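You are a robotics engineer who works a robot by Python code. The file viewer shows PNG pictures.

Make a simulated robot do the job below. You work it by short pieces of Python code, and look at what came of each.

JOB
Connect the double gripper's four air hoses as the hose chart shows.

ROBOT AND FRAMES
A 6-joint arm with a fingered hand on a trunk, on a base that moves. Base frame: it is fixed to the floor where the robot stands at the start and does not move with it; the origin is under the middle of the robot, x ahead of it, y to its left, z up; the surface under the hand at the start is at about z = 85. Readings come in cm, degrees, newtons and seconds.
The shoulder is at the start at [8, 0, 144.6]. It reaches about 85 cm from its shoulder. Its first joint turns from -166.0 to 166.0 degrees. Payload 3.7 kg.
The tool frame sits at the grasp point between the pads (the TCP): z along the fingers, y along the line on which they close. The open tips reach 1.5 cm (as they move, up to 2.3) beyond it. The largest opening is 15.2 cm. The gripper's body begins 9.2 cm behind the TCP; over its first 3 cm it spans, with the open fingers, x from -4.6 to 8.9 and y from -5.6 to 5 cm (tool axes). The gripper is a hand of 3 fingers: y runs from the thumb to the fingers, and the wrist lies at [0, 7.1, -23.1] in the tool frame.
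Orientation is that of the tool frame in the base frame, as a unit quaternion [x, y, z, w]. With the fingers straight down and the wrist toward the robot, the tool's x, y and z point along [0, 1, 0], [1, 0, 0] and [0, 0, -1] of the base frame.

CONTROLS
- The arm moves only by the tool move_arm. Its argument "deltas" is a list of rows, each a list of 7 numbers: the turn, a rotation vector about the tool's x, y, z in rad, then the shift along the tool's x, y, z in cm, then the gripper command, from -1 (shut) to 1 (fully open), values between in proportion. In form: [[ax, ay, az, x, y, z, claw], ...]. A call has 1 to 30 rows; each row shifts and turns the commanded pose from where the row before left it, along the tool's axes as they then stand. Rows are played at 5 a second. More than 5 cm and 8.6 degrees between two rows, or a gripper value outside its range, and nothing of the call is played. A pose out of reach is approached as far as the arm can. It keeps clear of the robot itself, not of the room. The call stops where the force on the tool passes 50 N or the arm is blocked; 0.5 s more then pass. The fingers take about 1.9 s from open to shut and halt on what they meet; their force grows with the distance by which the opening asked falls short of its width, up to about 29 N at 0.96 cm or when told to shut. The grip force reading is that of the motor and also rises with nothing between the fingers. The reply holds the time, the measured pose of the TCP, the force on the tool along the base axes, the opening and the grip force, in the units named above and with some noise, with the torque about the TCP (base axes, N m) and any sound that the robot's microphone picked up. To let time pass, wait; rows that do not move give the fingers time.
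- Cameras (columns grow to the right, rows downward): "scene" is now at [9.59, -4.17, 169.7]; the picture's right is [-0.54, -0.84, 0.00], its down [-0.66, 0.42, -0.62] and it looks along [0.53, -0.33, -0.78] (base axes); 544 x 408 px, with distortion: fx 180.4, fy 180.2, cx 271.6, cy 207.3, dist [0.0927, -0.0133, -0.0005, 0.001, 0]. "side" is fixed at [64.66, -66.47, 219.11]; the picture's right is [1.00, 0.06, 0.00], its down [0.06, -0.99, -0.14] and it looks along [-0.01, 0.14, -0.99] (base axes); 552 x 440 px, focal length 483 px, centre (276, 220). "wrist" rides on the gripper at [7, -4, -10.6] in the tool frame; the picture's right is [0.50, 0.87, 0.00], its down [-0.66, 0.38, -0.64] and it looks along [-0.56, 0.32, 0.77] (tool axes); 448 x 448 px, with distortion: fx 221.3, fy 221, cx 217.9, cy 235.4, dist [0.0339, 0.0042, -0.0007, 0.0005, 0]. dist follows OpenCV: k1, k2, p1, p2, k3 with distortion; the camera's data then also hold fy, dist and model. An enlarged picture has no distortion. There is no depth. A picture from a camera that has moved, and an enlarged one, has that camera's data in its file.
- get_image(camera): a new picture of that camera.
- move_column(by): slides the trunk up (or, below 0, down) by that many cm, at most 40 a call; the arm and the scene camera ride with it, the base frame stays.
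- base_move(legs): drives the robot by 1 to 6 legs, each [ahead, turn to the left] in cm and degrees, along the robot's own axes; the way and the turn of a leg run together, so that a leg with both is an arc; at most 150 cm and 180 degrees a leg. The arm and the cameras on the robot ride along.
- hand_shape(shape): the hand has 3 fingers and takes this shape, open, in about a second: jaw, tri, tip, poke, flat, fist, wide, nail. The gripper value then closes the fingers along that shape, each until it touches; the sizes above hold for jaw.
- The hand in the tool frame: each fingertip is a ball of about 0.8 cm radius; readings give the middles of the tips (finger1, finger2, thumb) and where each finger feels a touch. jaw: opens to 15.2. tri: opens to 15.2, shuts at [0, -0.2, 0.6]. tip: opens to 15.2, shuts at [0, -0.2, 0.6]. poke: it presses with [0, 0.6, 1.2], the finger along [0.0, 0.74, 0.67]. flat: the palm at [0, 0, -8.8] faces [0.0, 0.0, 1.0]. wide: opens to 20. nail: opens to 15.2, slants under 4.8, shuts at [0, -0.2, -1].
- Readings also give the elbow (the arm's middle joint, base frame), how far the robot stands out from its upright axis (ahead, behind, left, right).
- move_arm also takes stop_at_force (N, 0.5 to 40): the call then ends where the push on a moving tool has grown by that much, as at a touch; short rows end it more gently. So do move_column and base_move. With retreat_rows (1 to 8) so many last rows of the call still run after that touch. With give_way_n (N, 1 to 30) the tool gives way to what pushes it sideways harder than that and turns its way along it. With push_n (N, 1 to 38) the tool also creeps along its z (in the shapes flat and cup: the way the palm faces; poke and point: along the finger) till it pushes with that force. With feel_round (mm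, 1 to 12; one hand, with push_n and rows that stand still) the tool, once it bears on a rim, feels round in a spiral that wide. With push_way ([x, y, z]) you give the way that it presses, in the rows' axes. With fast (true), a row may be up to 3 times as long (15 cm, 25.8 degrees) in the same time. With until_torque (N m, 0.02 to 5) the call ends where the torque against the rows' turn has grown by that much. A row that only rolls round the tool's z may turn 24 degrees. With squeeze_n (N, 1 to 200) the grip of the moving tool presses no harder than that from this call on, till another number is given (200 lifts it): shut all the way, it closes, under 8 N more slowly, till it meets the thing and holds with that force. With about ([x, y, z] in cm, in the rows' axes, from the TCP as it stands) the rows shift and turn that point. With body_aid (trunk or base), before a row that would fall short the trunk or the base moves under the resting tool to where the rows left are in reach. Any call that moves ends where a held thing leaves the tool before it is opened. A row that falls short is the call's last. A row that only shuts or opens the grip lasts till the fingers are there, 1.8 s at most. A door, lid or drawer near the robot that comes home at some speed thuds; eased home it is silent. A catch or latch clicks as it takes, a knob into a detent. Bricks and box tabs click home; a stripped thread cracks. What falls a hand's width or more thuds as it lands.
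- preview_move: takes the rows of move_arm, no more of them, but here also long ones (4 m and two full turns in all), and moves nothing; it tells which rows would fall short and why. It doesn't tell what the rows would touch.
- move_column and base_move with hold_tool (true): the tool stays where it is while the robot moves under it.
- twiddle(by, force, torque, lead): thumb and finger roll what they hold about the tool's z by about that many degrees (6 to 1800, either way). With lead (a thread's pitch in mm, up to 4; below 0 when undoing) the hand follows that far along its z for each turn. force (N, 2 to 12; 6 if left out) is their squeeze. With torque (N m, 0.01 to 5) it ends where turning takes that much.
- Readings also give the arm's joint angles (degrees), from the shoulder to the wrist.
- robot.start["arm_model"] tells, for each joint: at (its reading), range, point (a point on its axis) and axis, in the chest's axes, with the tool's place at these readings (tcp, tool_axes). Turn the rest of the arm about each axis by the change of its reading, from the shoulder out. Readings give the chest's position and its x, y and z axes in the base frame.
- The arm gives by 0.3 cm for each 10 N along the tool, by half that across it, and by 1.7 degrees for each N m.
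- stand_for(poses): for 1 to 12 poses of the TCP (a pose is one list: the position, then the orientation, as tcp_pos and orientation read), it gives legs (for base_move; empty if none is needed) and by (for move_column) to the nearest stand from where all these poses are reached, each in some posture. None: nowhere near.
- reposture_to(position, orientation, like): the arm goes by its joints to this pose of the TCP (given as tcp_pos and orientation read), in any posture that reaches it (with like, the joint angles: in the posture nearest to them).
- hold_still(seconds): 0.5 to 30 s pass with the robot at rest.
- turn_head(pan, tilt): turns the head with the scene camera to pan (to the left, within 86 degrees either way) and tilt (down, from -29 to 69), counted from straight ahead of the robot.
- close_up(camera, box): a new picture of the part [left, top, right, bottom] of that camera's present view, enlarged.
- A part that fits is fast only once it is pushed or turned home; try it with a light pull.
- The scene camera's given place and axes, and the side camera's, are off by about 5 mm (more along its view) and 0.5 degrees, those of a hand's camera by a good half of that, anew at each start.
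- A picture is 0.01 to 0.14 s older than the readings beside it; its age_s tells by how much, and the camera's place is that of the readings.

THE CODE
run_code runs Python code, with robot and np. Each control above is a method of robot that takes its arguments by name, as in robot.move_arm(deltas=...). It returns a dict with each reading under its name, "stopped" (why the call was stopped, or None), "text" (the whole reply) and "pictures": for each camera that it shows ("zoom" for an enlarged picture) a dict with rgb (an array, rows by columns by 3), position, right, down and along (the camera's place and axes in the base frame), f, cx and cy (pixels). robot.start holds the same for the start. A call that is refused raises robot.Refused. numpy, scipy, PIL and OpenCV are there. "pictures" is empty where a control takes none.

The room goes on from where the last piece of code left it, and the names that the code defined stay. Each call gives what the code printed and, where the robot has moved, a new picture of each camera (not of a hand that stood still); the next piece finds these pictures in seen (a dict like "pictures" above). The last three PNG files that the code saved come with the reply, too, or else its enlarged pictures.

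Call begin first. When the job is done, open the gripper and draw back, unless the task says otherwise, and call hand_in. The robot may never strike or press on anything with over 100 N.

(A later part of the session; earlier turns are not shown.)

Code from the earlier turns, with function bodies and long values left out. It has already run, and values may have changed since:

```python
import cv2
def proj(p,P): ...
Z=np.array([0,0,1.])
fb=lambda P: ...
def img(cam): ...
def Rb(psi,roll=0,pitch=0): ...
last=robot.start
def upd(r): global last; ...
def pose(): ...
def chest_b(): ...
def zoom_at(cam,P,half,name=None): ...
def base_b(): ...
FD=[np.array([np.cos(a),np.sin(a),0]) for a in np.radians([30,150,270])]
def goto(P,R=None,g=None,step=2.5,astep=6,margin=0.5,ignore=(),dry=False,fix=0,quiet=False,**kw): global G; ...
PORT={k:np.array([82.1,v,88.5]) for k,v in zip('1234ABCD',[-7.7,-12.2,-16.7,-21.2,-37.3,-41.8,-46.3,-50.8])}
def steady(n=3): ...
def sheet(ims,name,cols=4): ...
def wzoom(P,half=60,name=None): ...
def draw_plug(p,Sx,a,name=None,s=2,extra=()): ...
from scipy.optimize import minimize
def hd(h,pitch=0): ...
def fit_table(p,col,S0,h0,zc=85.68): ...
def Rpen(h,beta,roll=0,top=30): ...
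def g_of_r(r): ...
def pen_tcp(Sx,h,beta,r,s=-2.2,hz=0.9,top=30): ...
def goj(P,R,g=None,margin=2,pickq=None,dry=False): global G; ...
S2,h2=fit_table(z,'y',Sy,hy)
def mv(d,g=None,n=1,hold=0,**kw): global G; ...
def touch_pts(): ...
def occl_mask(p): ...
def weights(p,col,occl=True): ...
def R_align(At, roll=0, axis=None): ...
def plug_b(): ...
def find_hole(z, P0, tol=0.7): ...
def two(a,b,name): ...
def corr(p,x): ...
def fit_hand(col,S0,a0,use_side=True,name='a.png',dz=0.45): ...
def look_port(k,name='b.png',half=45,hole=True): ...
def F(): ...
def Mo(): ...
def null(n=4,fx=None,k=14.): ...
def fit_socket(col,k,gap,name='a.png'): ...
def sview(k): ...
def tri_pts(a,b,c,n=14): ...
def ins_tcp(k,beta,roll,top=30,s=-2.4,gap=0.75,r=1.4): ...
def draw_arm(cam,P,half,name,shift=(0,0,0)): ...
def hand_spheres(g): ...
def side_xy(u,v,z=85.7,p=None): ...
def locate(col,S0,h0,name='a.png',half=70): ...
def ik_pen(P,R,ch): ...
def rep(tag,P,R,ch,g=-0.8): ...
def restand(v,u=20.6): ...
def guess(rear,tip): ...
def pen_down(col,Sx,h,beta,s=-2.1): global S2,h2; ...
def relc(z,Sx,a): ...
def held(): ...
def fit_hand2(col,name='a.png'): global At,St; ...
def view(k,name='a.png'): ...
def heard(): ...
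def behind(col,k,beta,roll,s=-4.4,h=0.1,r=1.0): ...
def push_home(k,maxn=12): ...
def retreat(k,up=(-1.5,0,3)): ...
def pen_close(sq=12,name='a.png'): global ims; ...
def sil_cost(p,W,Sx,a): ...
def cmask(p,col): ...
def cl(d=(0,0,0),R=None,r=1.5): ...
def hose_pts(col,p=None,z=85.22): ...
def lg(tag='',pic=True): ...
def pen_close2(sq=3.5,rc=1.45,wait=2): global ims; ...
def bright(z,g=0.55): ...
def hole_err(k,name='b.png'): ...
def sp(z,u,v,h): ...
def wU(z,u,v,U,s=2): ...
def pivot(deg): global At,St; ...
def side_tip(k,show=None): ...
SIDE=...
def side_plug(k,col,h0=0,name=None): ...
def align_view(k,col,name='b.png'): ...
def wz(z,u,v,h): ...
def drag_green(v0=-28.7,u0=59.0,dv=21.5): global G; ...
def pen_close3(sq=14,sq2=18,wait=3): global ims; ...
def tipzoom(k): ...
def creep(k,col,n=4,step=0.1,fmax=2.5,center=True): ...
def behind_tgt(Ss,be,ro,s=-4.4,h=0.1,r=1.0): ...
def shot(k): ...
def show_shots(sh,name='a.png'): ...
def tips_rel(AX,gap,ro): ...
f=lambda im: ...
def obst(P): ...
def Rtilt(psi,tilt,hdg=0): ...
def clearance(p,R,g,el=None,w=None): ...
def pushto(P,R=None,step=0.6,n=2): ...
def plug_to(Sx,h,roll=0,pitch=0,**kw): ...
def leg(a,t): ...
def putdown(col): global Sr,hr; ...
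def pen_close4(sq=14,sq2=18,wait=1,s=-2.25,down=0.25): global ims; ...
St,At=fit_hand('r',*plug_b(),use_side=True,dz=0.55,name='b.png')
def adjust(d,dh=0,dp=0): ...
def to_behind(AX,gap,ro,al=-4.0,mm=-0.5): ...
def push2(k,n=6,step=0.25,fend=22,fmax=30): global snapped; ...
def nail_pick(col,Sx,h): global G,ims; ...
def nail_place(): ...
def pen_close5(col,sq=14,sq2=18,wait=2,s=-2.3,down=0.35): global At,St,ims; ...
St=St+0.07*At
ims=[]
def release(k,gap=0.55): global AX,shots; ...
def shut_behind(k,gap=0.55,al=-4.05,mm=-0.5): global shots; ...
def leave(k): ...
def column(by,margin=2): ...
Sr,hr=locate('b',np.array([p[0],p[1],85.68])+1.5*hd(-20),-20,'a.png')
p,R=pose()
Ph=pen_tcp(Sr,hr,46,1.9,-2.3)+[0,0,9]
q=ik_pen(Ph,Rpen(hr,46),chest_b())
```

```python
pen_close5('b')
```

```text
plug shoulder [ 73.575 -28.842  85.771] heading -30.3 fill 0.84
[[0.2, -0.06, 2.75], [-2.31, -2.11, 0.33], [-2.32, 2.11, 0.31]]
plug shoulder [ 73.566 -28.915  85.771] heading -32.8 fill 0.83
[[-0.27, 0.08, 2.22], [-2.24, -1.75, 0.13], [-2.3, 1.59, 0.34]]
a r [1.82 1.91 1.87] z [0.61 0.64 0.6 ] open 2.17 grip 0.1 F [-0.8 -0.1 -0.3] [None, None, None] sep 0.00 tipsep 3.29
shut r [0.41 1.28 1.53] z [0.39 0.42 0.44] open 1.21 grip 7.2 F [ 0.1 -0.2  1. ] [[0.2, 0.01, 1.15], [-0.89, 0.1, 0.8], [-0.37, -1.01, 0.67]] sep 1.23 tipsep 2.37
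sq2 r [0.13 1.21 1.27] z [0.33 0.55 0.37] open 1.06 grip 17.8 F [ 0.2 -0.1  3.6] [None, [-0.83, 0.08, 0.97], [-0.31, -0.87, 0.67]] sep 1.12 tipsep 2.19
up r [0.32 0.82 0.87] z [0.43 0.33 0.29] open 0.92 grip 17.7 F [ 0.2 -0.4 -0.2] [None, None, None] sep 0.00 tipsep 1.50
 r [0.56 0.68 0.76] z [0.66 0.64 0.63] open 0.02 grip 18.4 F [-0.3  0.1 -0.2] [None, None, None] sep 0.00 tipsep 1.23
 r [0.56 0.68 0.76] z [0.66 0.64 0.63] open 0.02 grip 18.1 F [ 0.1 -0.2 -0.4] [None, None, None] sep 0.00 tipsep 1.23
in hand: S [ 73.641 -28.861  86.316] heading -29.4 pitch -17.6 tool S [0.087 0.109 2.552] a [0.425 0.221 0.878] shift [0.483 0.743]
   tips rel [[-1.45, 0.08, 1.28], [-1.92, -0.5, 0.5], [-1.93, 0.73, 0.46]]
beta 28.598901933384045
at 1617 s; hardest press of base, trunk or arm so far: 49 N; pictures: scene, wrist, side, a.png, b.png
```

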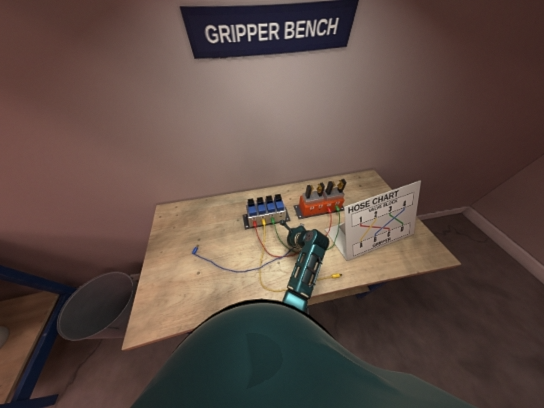

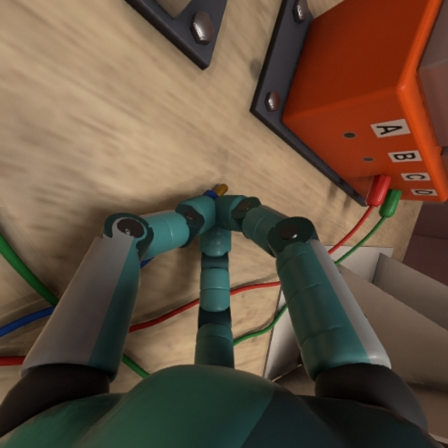

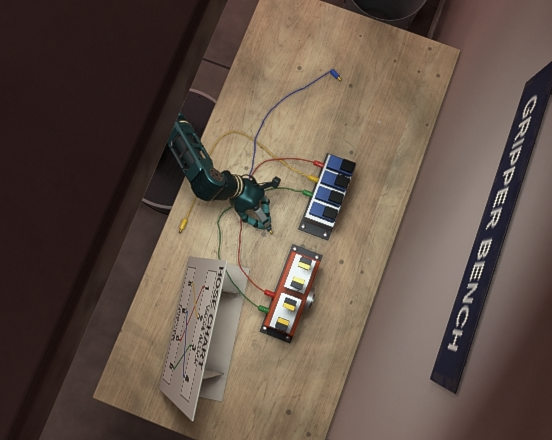

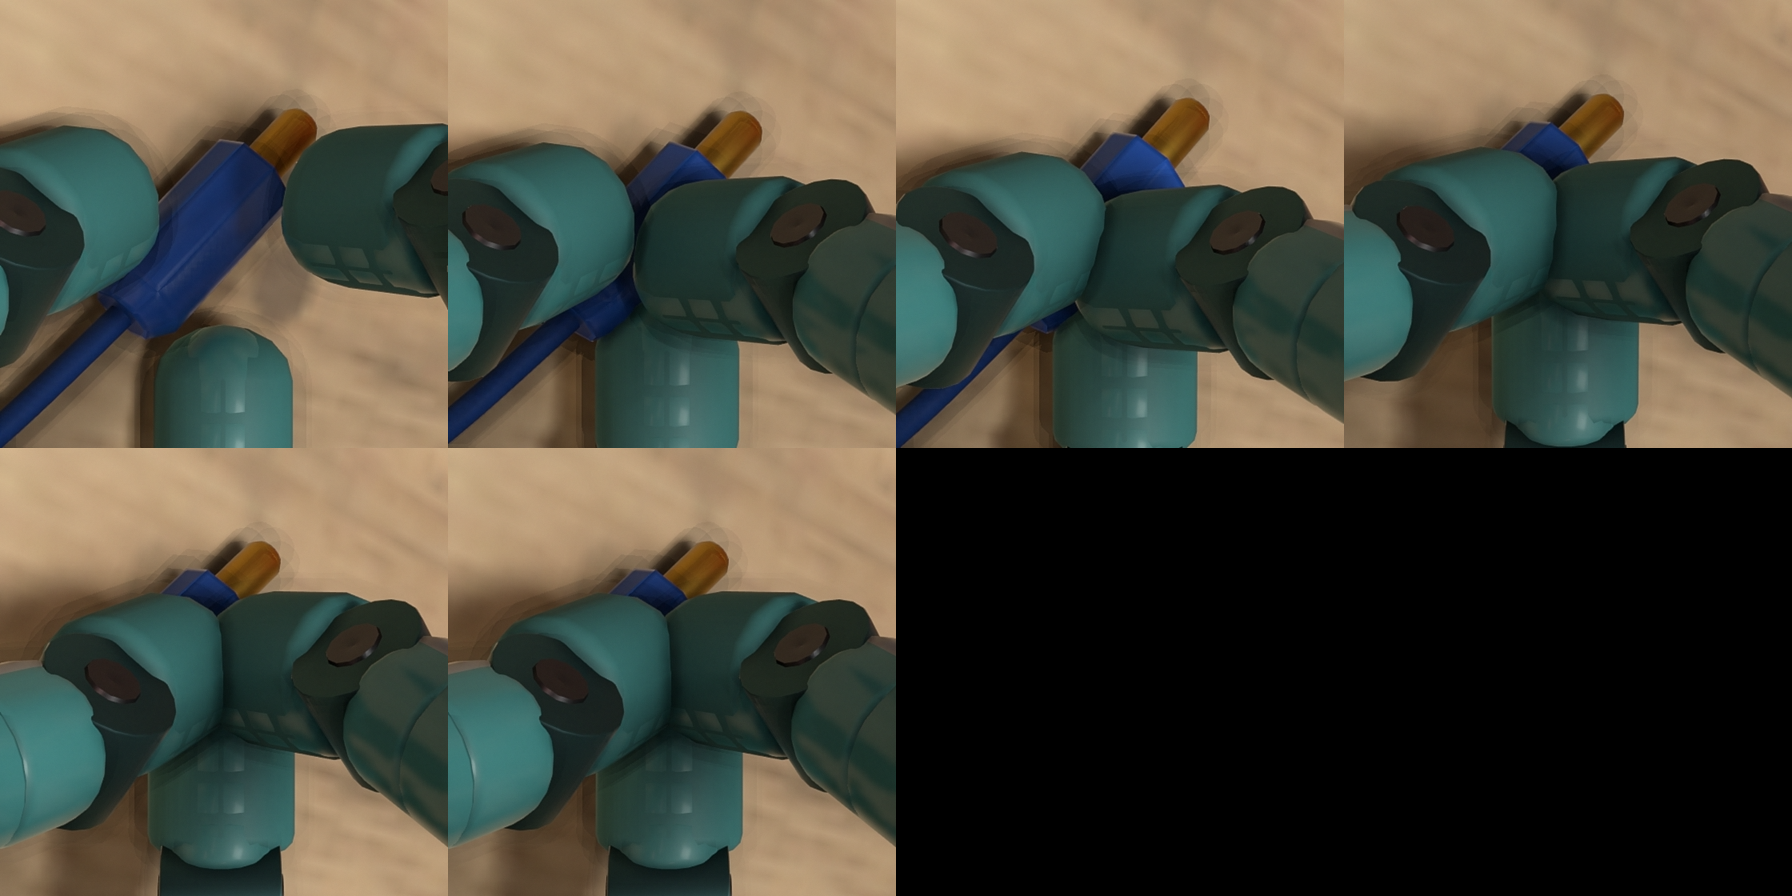

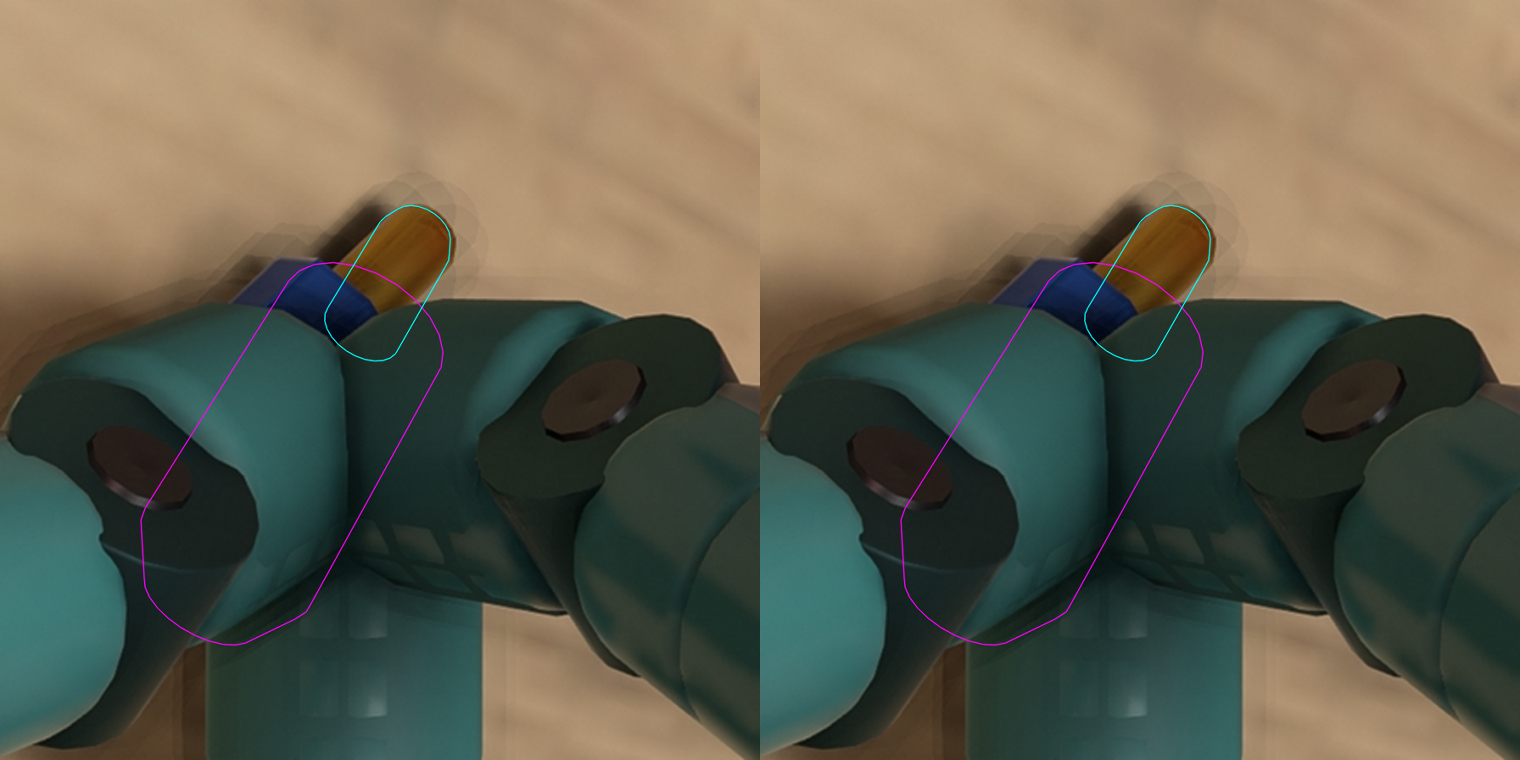

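```python
def pen_close5(col,sq=14,sq2=18,wait=2,s=-2.3,fz=2.2):
    global ims,St,At
    ims=[]; z=wzoom(S2-hd(h2),60); p,R=z['tool']; T=p+np.array(last['fingertips'])@R.T; zc=T[1:,2].mean()-0.32
    S3,h3=fit_table(z,col,S2,h2,zc); a=hd(h3); l=np.cross(Z,a); rr=np.array(relc(z,S3,a)); print(rr.tolist())
    mv(-(rr[1,1]+rr[2,1])/2*l+[0,0,-0.1],g_of_r(1.85),hold=4,squeeze_n=6); steady(1)
    z=wzoom(S3-a,60); S3,h3=fit_table(z,col,S3,h3,zc); rr=np.array(relc(z,S3,hd(h3))); print(rr.tolist())
    mv((s-(rr[1,0]+rr[2,0])/2)*a-(rr[1,1]+rr[2,1])/2*l*0.5+[0,0,-0.15],n=1,hold=3)
    for i in range(5):
        if F()[2]>=fz: break
        mv([0,0,-0.12],hold=3)
    print('extra steps',i); lg('a')
    mv([0,0,0],-1,hold=6,squeeze_n=sq); lg('shut')
    mv([0,0,0],hold=5,squeeze_n=sq2); lg('sq2')
    mv([0,0,1.4],n=6,hold=2); lg('up')
    for i in range(wait): steady(6); lg()
    sheet(ims[-8:],'a.png',4)
    if sum(t is not None for t in touch_pts())<2: print('MISSED'); return
    St=np.array([0.35,0.3,2.35]); At=np.cos(np.radians(46))*Z+np.sin(np.radians(46))*FD[0]
    St,At=fit_hand(col,*plug_b(),use_side=False,dz=0.6,name='b.png'); print('beta',np.degrees(np.arccos(At[2])))
mv([0,0,0.8],g_of_r(2.9),n=2,hold=4,squeeze_n=6); mv([0,0,1.0],n=2)
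Sr,hr=locate('b',S2,h2,'a.png')
pen_down('b',Sr,hr,46,s=-2.3)
```

```text
plug shoulder [ 73.637 -28.929  85.68 ] heading -34.3 fill 0.80
plug shoulder [ 73.661 -29.161  85.68 ] heading -34.2 fill 0.79
plug shoulder [ 73.48  -28.956  85.68 ] heading -34.4 fill 0.71
stopped
plug shoulder [ 73.651 -29.151  85.68 ] heading -32.7 fill 0.93
tips rel [[-0.03, 0.15, 2.78], [-2.56, -1.74, 0.47], [-2.37, 2.28, 0.4]] [None, None, [-0.44, -2.48, 1.52]] [-0.172 -0.357  2.24 ]
at 1627 s; hardest press of base, trunk or arm so far: 49 N; pictures: scene, wrist, side, a.png
```

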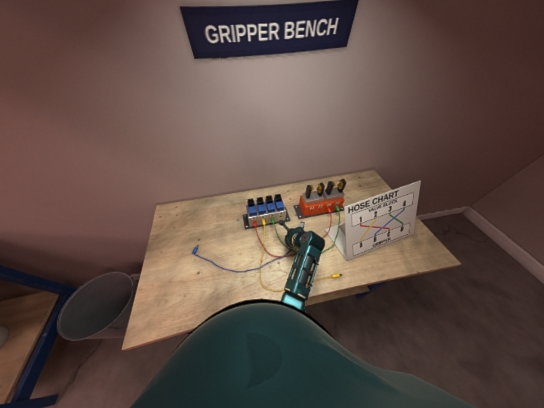

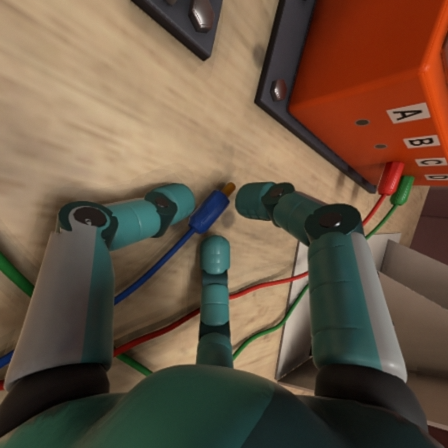

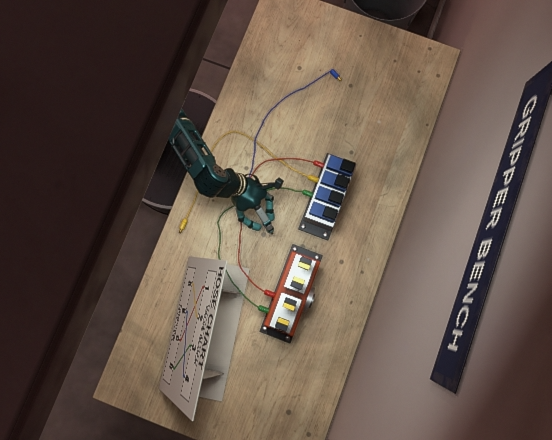

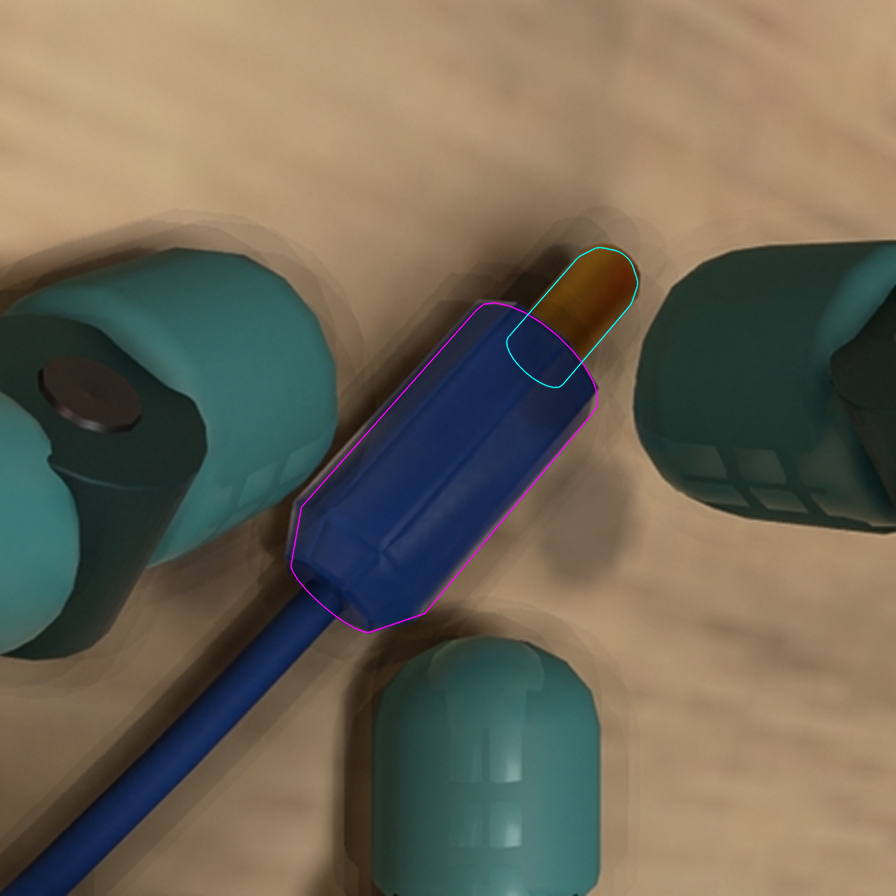

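```python
pen_close5('b')
```

```text
plug shoulder [ 73.631 -29.038  85.799] heading -33.5 fill 0.89
[[0.05, 0.06, 2.66], [-2.45, -1.86, 0.35], [-2.32, 2.16, 0.29]]
plug shoulder [ 73.379 -29.454  85.799] heading -34.6 fill 0.80
[[-0.61, 0.17, 2.2], [-2.38, -1.15, 0.49], [-2.48, 1.73, 0.49]]
extra steps 0
a r [1.74 1.66 1.71] z [0.55 0.54 0.47] open 1.93 grip 0.8 F [-0.7  0.7  3. ] [None, [-1.16, 0.08, 0.79], [-0.53, -1.53, 1.1]] sep 1.76 tipsep 2.90
shut r [0.32 1.12 1.46] z [0.08 0.43 0.5 ] open 1.56 grip 13.7 F [-0.6  0.5  3.7] [[0.06, -0.04, 0.89], [-0.82, 0.07, 0.69], [-0.36, -1.04, 0.59]] sep 1.21 tipsep 2.30
sq2 r [0.32 1.12 1.34] z [0.08 0.43 0.42] open 1.55 grip 18.0 F [-0.6  0.3  4.4] [[0.09, -0.02, 0.86], [-0.99, 0.09, 0.77], [-0.44, -0.9, 0.59]] sep 1.15 tipsep 2.22
up r [0.69 1.27 1.34] z [0.18 0.42 0.42] open 1.61 grip 12.6 F [ 0.1  0.  -0.2] [None, [-0.93, 0.15, 0.77], [-0.38, -0.96, 0.65]] sep 1.24 tipsep 2.32
 r [0.17 1.12 1.26] z [-0.09  0.43  0.48] open 1.31 grip 17.8 F [ 0.1 -0.2 -0.3] [[-0.16, -0.1, 0.52], [-0.99, 0.08, 0.69], [-0.34, -0.84, 0.58]] sep 1.13 tipsep 2.07
 r [0.12 1.19 1.26] z [-0.08  0.38  0.48] open 1.3 grip 17.5 F [ 0.   0.3 -0.2] [None, [-0.74, 0.22, 0.67], [-0.28, -0.81, 0.67]] sep 1.13 tipsep 2.14
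in hand: S [ 73.512 -29.199  87.018] heading -34.1 pitch -2.2 tool S [0.307 0.214 2.322] a [0.603 0.341 0.721] shift [0.312 0.021]
   tips rel [[-1.91, 0.07, 1.48], [-2.08, -0.98, 0.65], [-1.99, 1.16, 0.57]]
beta 43.84488650459301
at 1642 s; hardest press of base, trunk or arm so far: 49 N; pictures: scene, wrist, side, a.png, b.png
```

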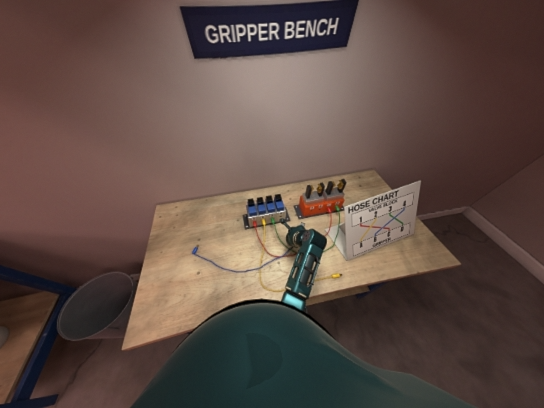

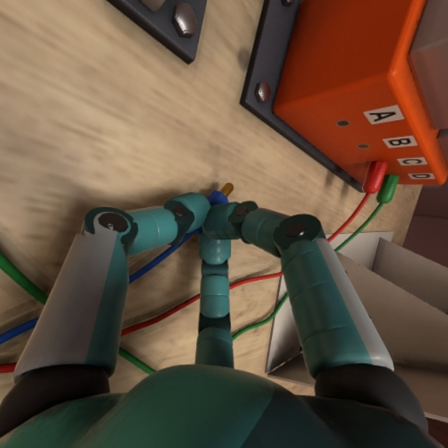

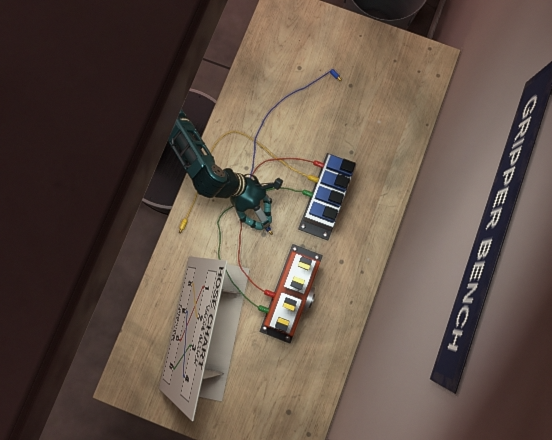

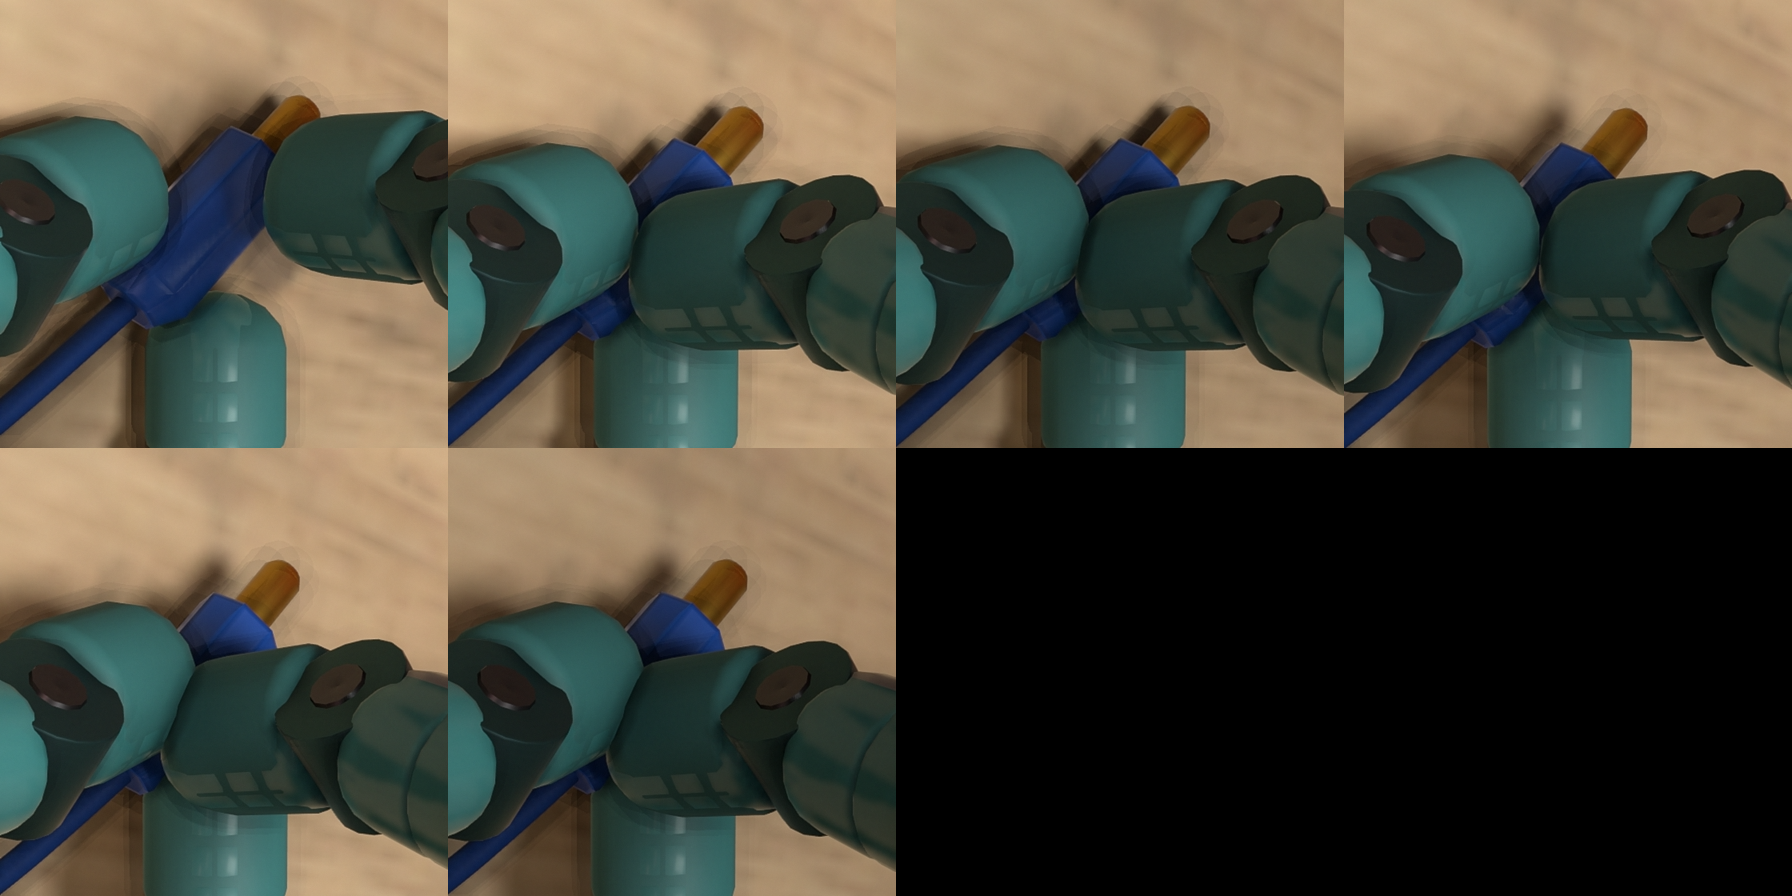

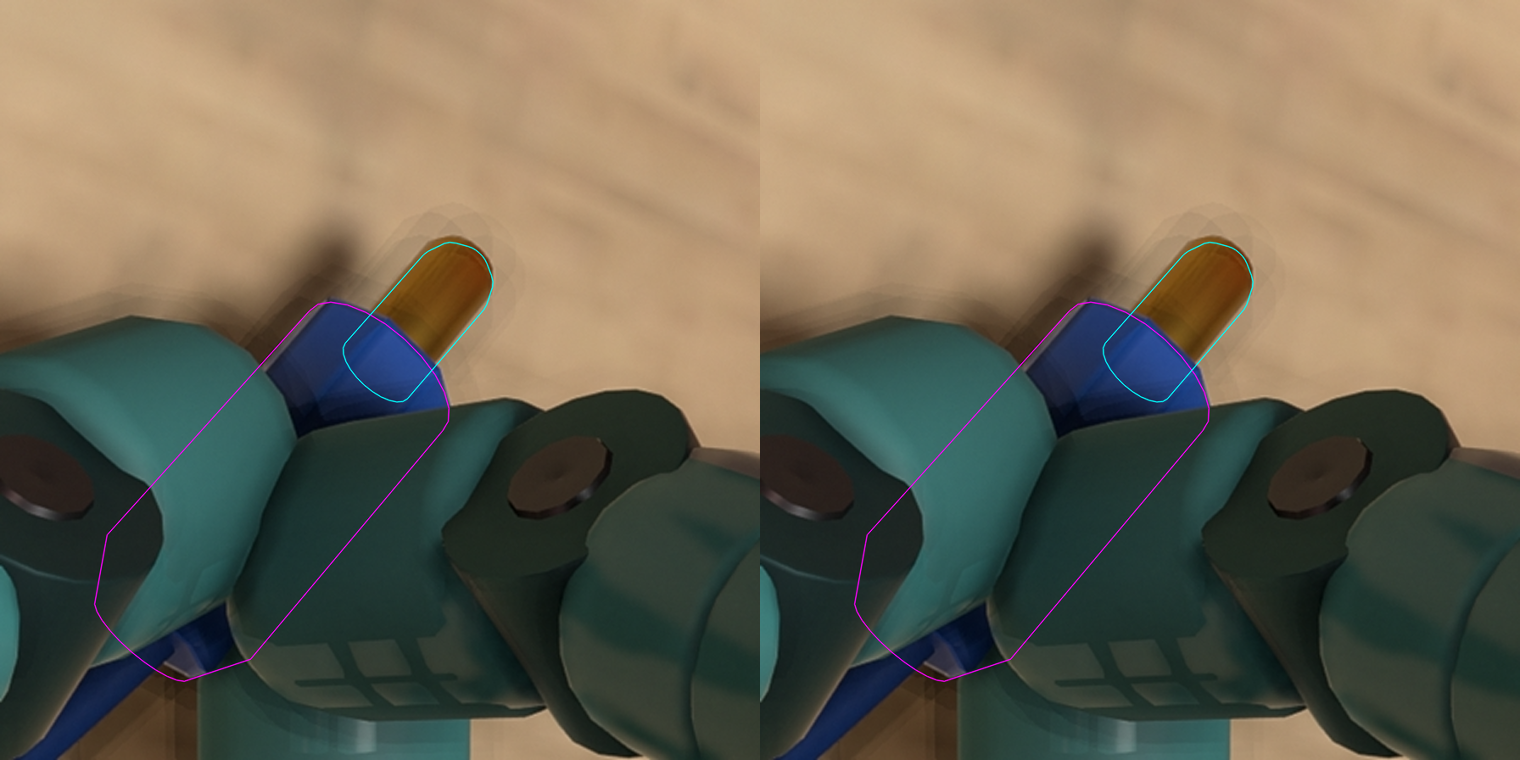

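```python
def side_plug(k,col,h0=0,name=None):
    z=zoom_at('side',PORT[k]-[1.5,0,0],16); W=weights(z,col); f0=np.array([*SIDE[k],90.13])
    poly=np.array([proj(z,fb(f0+d)) for d in ([0.03,-8,0],[0.03,8,0],[10,8,0],[10,-8,0])]); mk=np.zeros(W.shape,np.uint8); cv2.fillPoly(mk,[np.round(poly).astype(np.int32)],1); W[mk>0]=0
    Sb,_=plug_b(); g0=Sb-PORT[k]+f0; g0[2]=90.13; best=None
    for dv in (0,-0.3,0.3):
        f=lambda x: sil_cost(z,W,np.array([x[0],x[1],90.13]),hd(x[2]*30)); x0=np.r_[g0[0],g0[1]+dv,h0/30]
        o=minimize(f,x0,method='Nelder-Mead',options=dict(initial_simplex=np.vstack([x0,x0+np.diag([.3,.3,.15])]),xatol=0.003,fatol=0.5))
        if best is None or o.fun<best.fun: best=o
    x=best.x; Sx=np.array([x[0],x[1],90.13]); a=hd(x[2]*30); e=f0-(Sx+1.41*a)
    print('   side fit: heading %.1f gap %.2f dV tip %.2f dV pinch %.2f'%(x[2]*30,e[0],e[1],(f0-(Sx-2.2*a))[1])); return x[2]*30,e,draw_plug(z,Sx,a,s=2)
ro=-20
Ri=R_align(At,ro,hd(1)); rep('4',PORT['4']-[0.0,0,0]-Ri@St,Ri,chest_b(),g=g_of_r(1.3)); rep('   open back',PORT['4']-[2.6,0,0.5]-Ri@St,Ri,chest_b(),g=g_of_r(2.25))
mv([0,0,2.5],n=4)
plug_to([75.5,-25,91],-15,-5,step=0.8,astep=3,quiet=True)
plug_to(PORT['4']-[2.7,0.1,-0.05],1,ro,step=0.7,astep=3,margin=1.0)
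steady(1); ims=[]; lg(pic=False); hh,e,dc=align_view('4','b')
```

```text
4 (array([  37.,   31.,    0.,   59.,   57., -104.,   17.]), {'plugs': (1.6, 9)})
      open back (array([  39.,   27.,    0.,   65.,   57., -107.,   18.]), {'table': (3.3, 4), 'plugs': (1.7, 8)})
  check: ikerr 0.00 qend [  39.   27.    0.   66.   57. -108.   19.] {'table': (4.6, 5), 'valve': (3.1, 1), 'chart': (4.3, 14), 'plugs': (2.9, 8)}
t 1646.9 tcp [ 76.529 -21.275  91.59 ] psi -155.9 z [ 0.718  0.238 -0.654] F [0.352 0.214 0.1  ] open 1.14 grip 17.6 q [39.0, 26.3, 0.0, 67.3, 57.1, -108.3, 19.4]  
   > touch: [-, [-0.89, 0.15, 0.78], [-0.29, -0.8, 0.58]]
   > joints allow a turn about the tool's z of: [140.0, -200.0]
   > hardest press of base, trunk or arm so far: 49 N
   > stops so far: 1
 r [0.12 1.27 1.26] z [-0.08  0.46  0.48] open 1.12 grip 18.0 F [ 0.1 -0.   0.1] [None, [-0.9, 0.13, 0.82], [-0.29, -0.78, 0.63]] sep 1.11 tipsep 2.24
   side fit: heading 1.9 gap 1.44 dV tip 0.03 dV pinch 0.16
   wrist: hole-tip [ 1.46   0.029 -0.234] at side gap [ 1.44   0.034 -0.206] heading 0.9 pitch -0.1 score 1.0
at 1647 s; hardest press of base, trunk or arm so far: 49 N; pictures: scene, wrist, side, b.png
```

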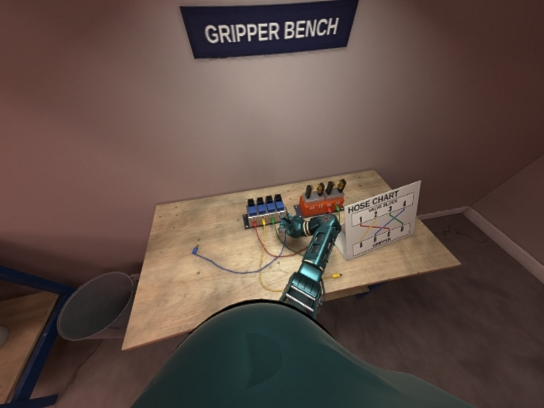

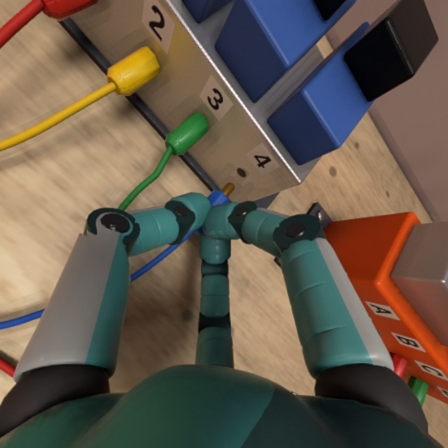

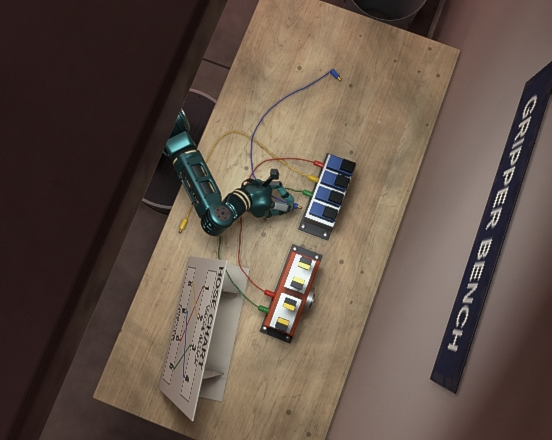

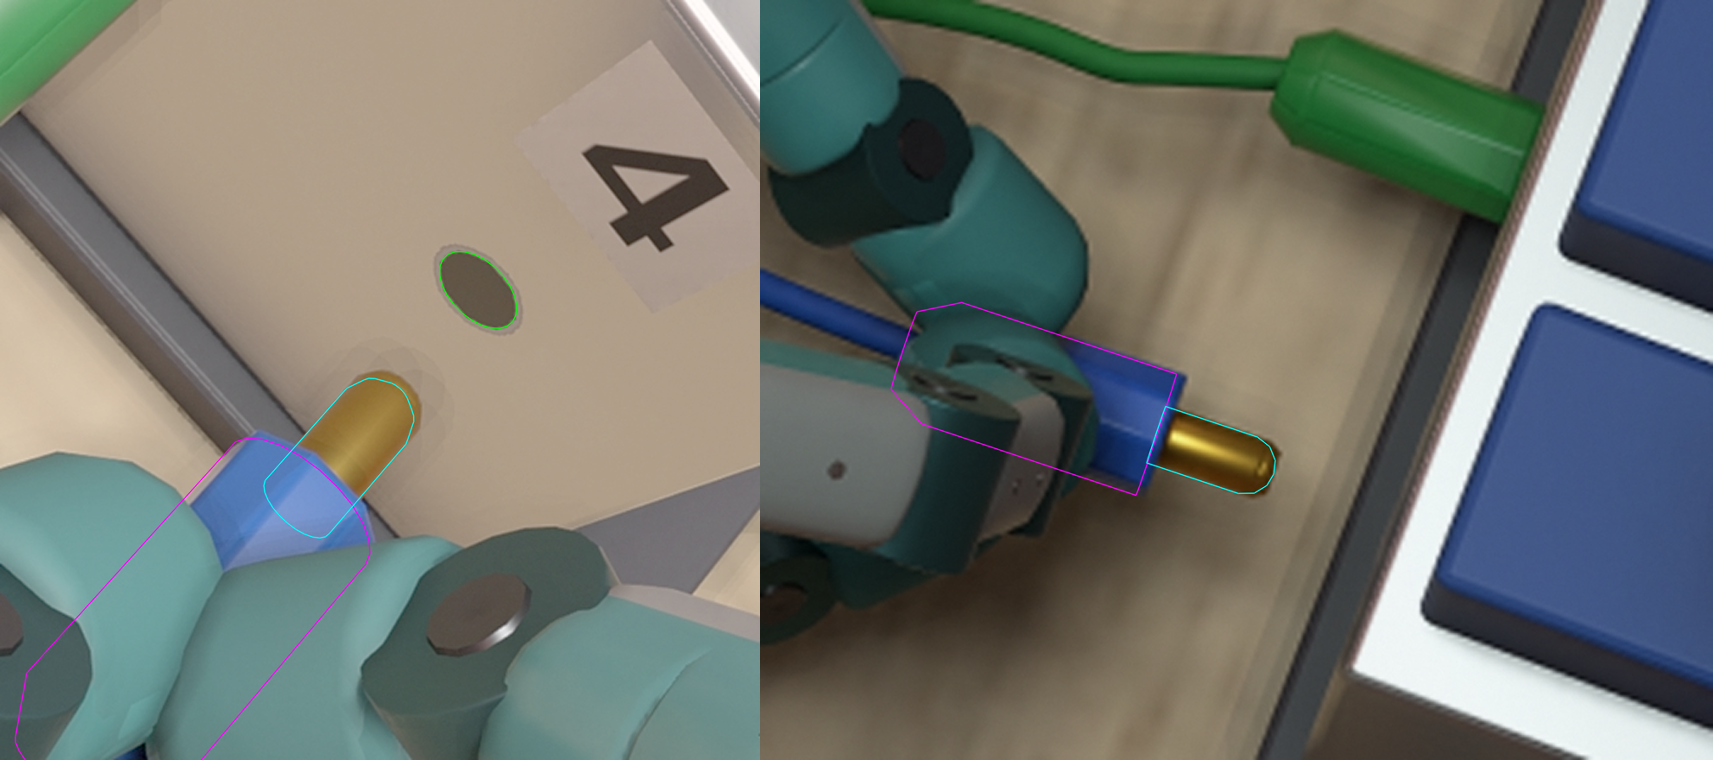

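```python
St=St+0.09*At
adjust([1.05,0.03,-0.25],-1.0)
ims=[]; lg(pic=False); hh,e,dc=align_view('4','b'); print(plug_b())
```

```text
r [0.05 1.27 1.26] z [-0.04  0.46  0.48] open 0.92 grip 17.5 F [-0.1  0.2 -0.2] [None, [-0.82, 0.12, 0.92], [-0.29, -0.74, 0.72]] sep 1.03 tipsep 2.24
   side fit: heading 1.7 gap 0.18 dV tip 0.08 dV pinch 0.19
   wrist: hole-tip [0.109 0.118 0.272] at side gap [0.184 0.095 0.156] heading -0.2 pitch -0.2 score 1.2
(array([ 79.724, -20.906,  90.031]), array([ 1.   , -0.002, -0.001]))
at 1649 s; hardest press of base, trunk or arm so far: 49 N; pictures: scene, wrist, side, b.png
```

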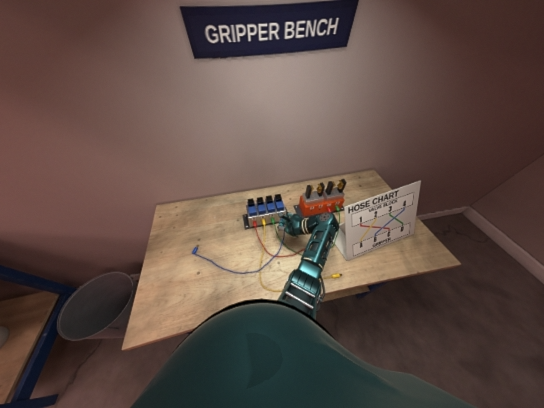

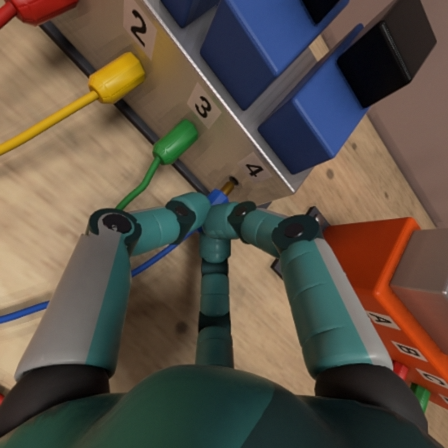

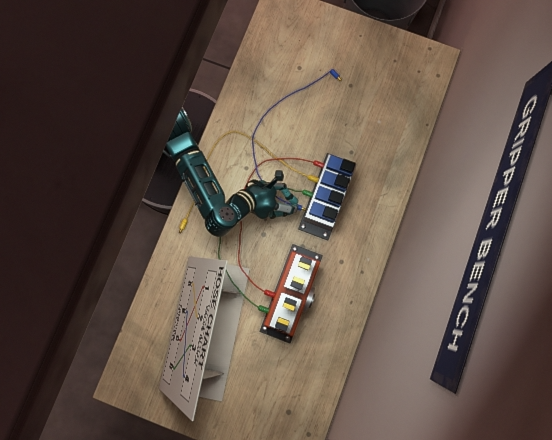

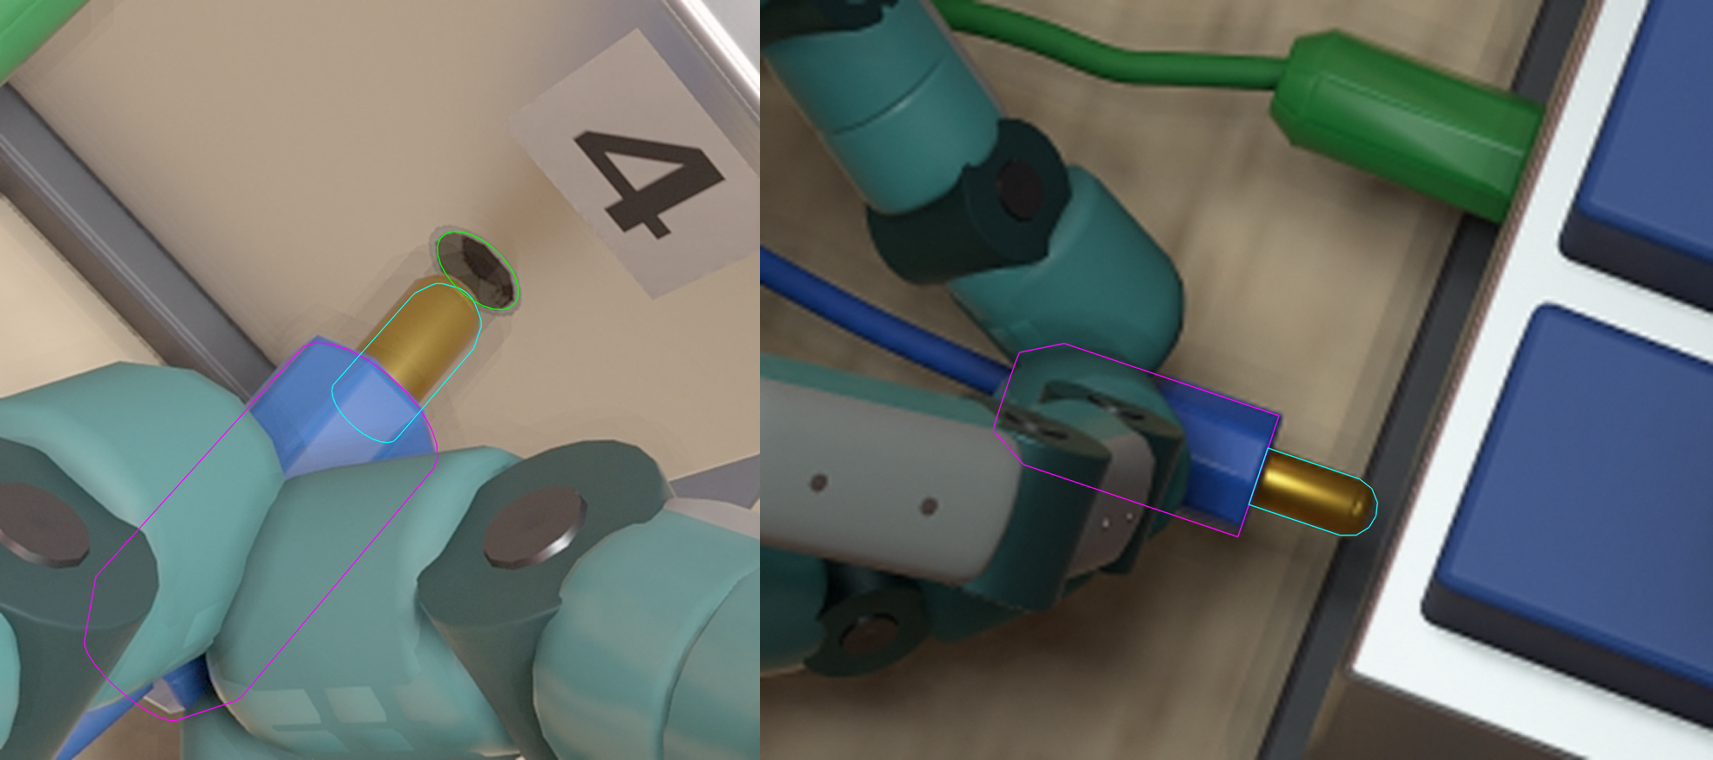

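```python
mv([0,0.04,0.0],hold=1); creep('4','b',5,fmax=1.8)
```

```text
0 [ 77.695 -21.32   91.32 ] F [-0.4  1.2 -0.1] 12.0 [False, False, False] []
   side fit: heading -2.9 gap 5.65 dV tip 2.07 dV pinch 1.89
at 1651 s; hardest press of base, trunk or arm so far: 49 N; pictures: scene, wrist, side, a.png
```

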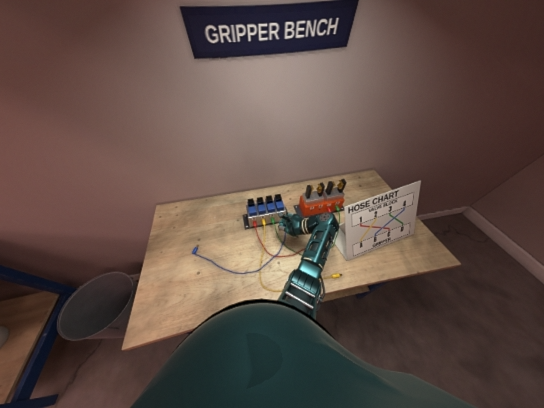

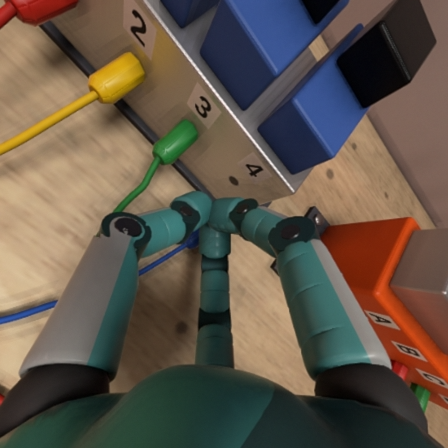

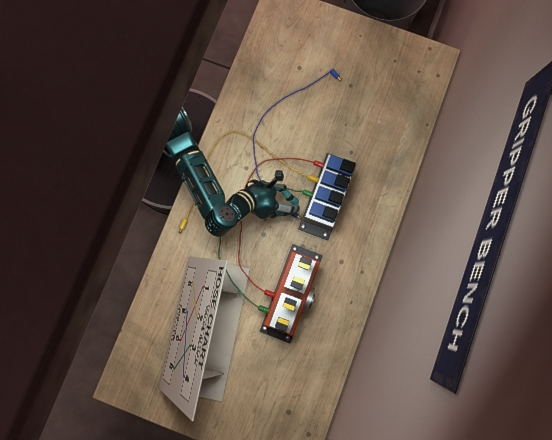

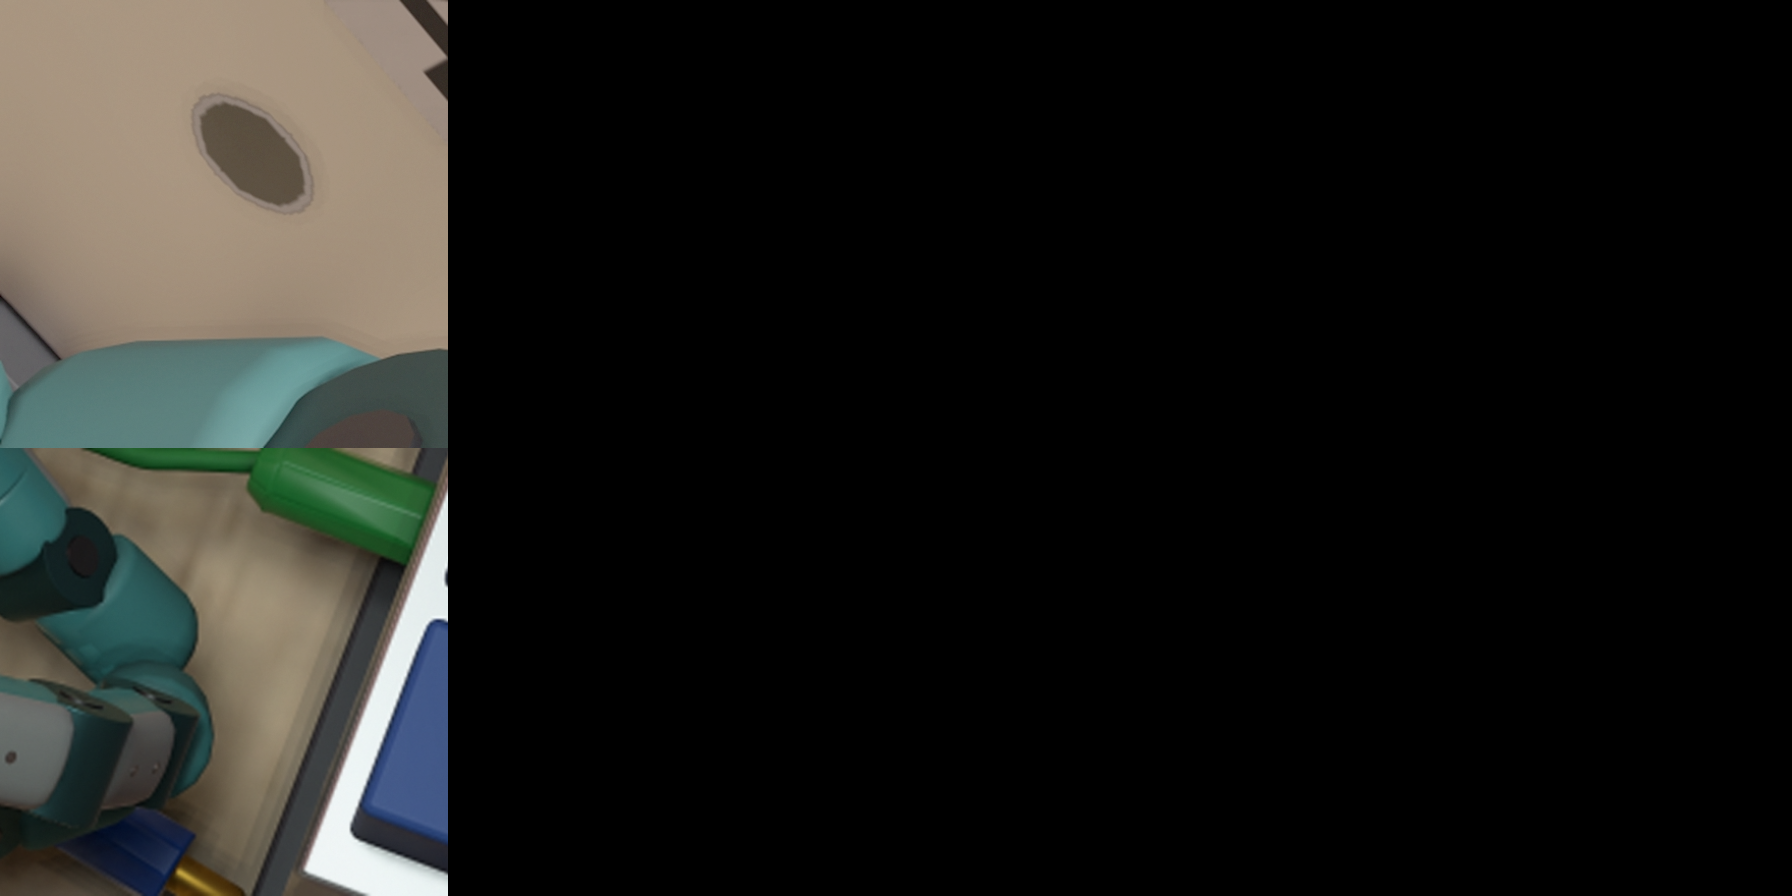

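```python
p,R=pose(); goto(p+[-2,0,3],step=1,quiet=True)
plug_to([72,-20,98],-20,20,step=1.2,astep=4,quiet=True)
plug_to([72,-8,101],-20,35,step=1.2,astep=4,g=g_of_r(2.9))
zoom_at('side',[73,-22,86],40,'a.png'); S=img('side')
```

```text
check: ikerr 1.03 qend [ -17.   10.    0.  124.  -11. -115.   67.] {}
Traceback (most recent call last):
  File "code276", line 3, in <module>
    plug_to([72,-8,101],-20,35,step=1.2,astep=4,g=g_of_r(2.9))
    ~~~~~~~^^^^^^^^^^^^^^^^^^^^^^^^^^^^^^^^^^^^^^^^^^^^^^^^^^^
  File "code215", line 2, in plug_to
    Ri=R_align(At,roll,hd(h,pitch)); return goto(np.array(Sx,float)-Ri@St,Ri,**kw)
                                            ~~~~^^^^^^^^^^^^^^^^^^^^^^^^^^^^^^^^^^
  File "code19", line 42, in goto
    if e>0.6: raise RuntimeError('reach %.2f'%e)
              ^^^^^^^^^^^^^^^^^^^^^^^^^^^^^^^^^^
RuntimeError: reach 1.03
at 1655 s; hardest press of base, trunk or arm so far: 49 N; pictures: scene, wrist, side
```

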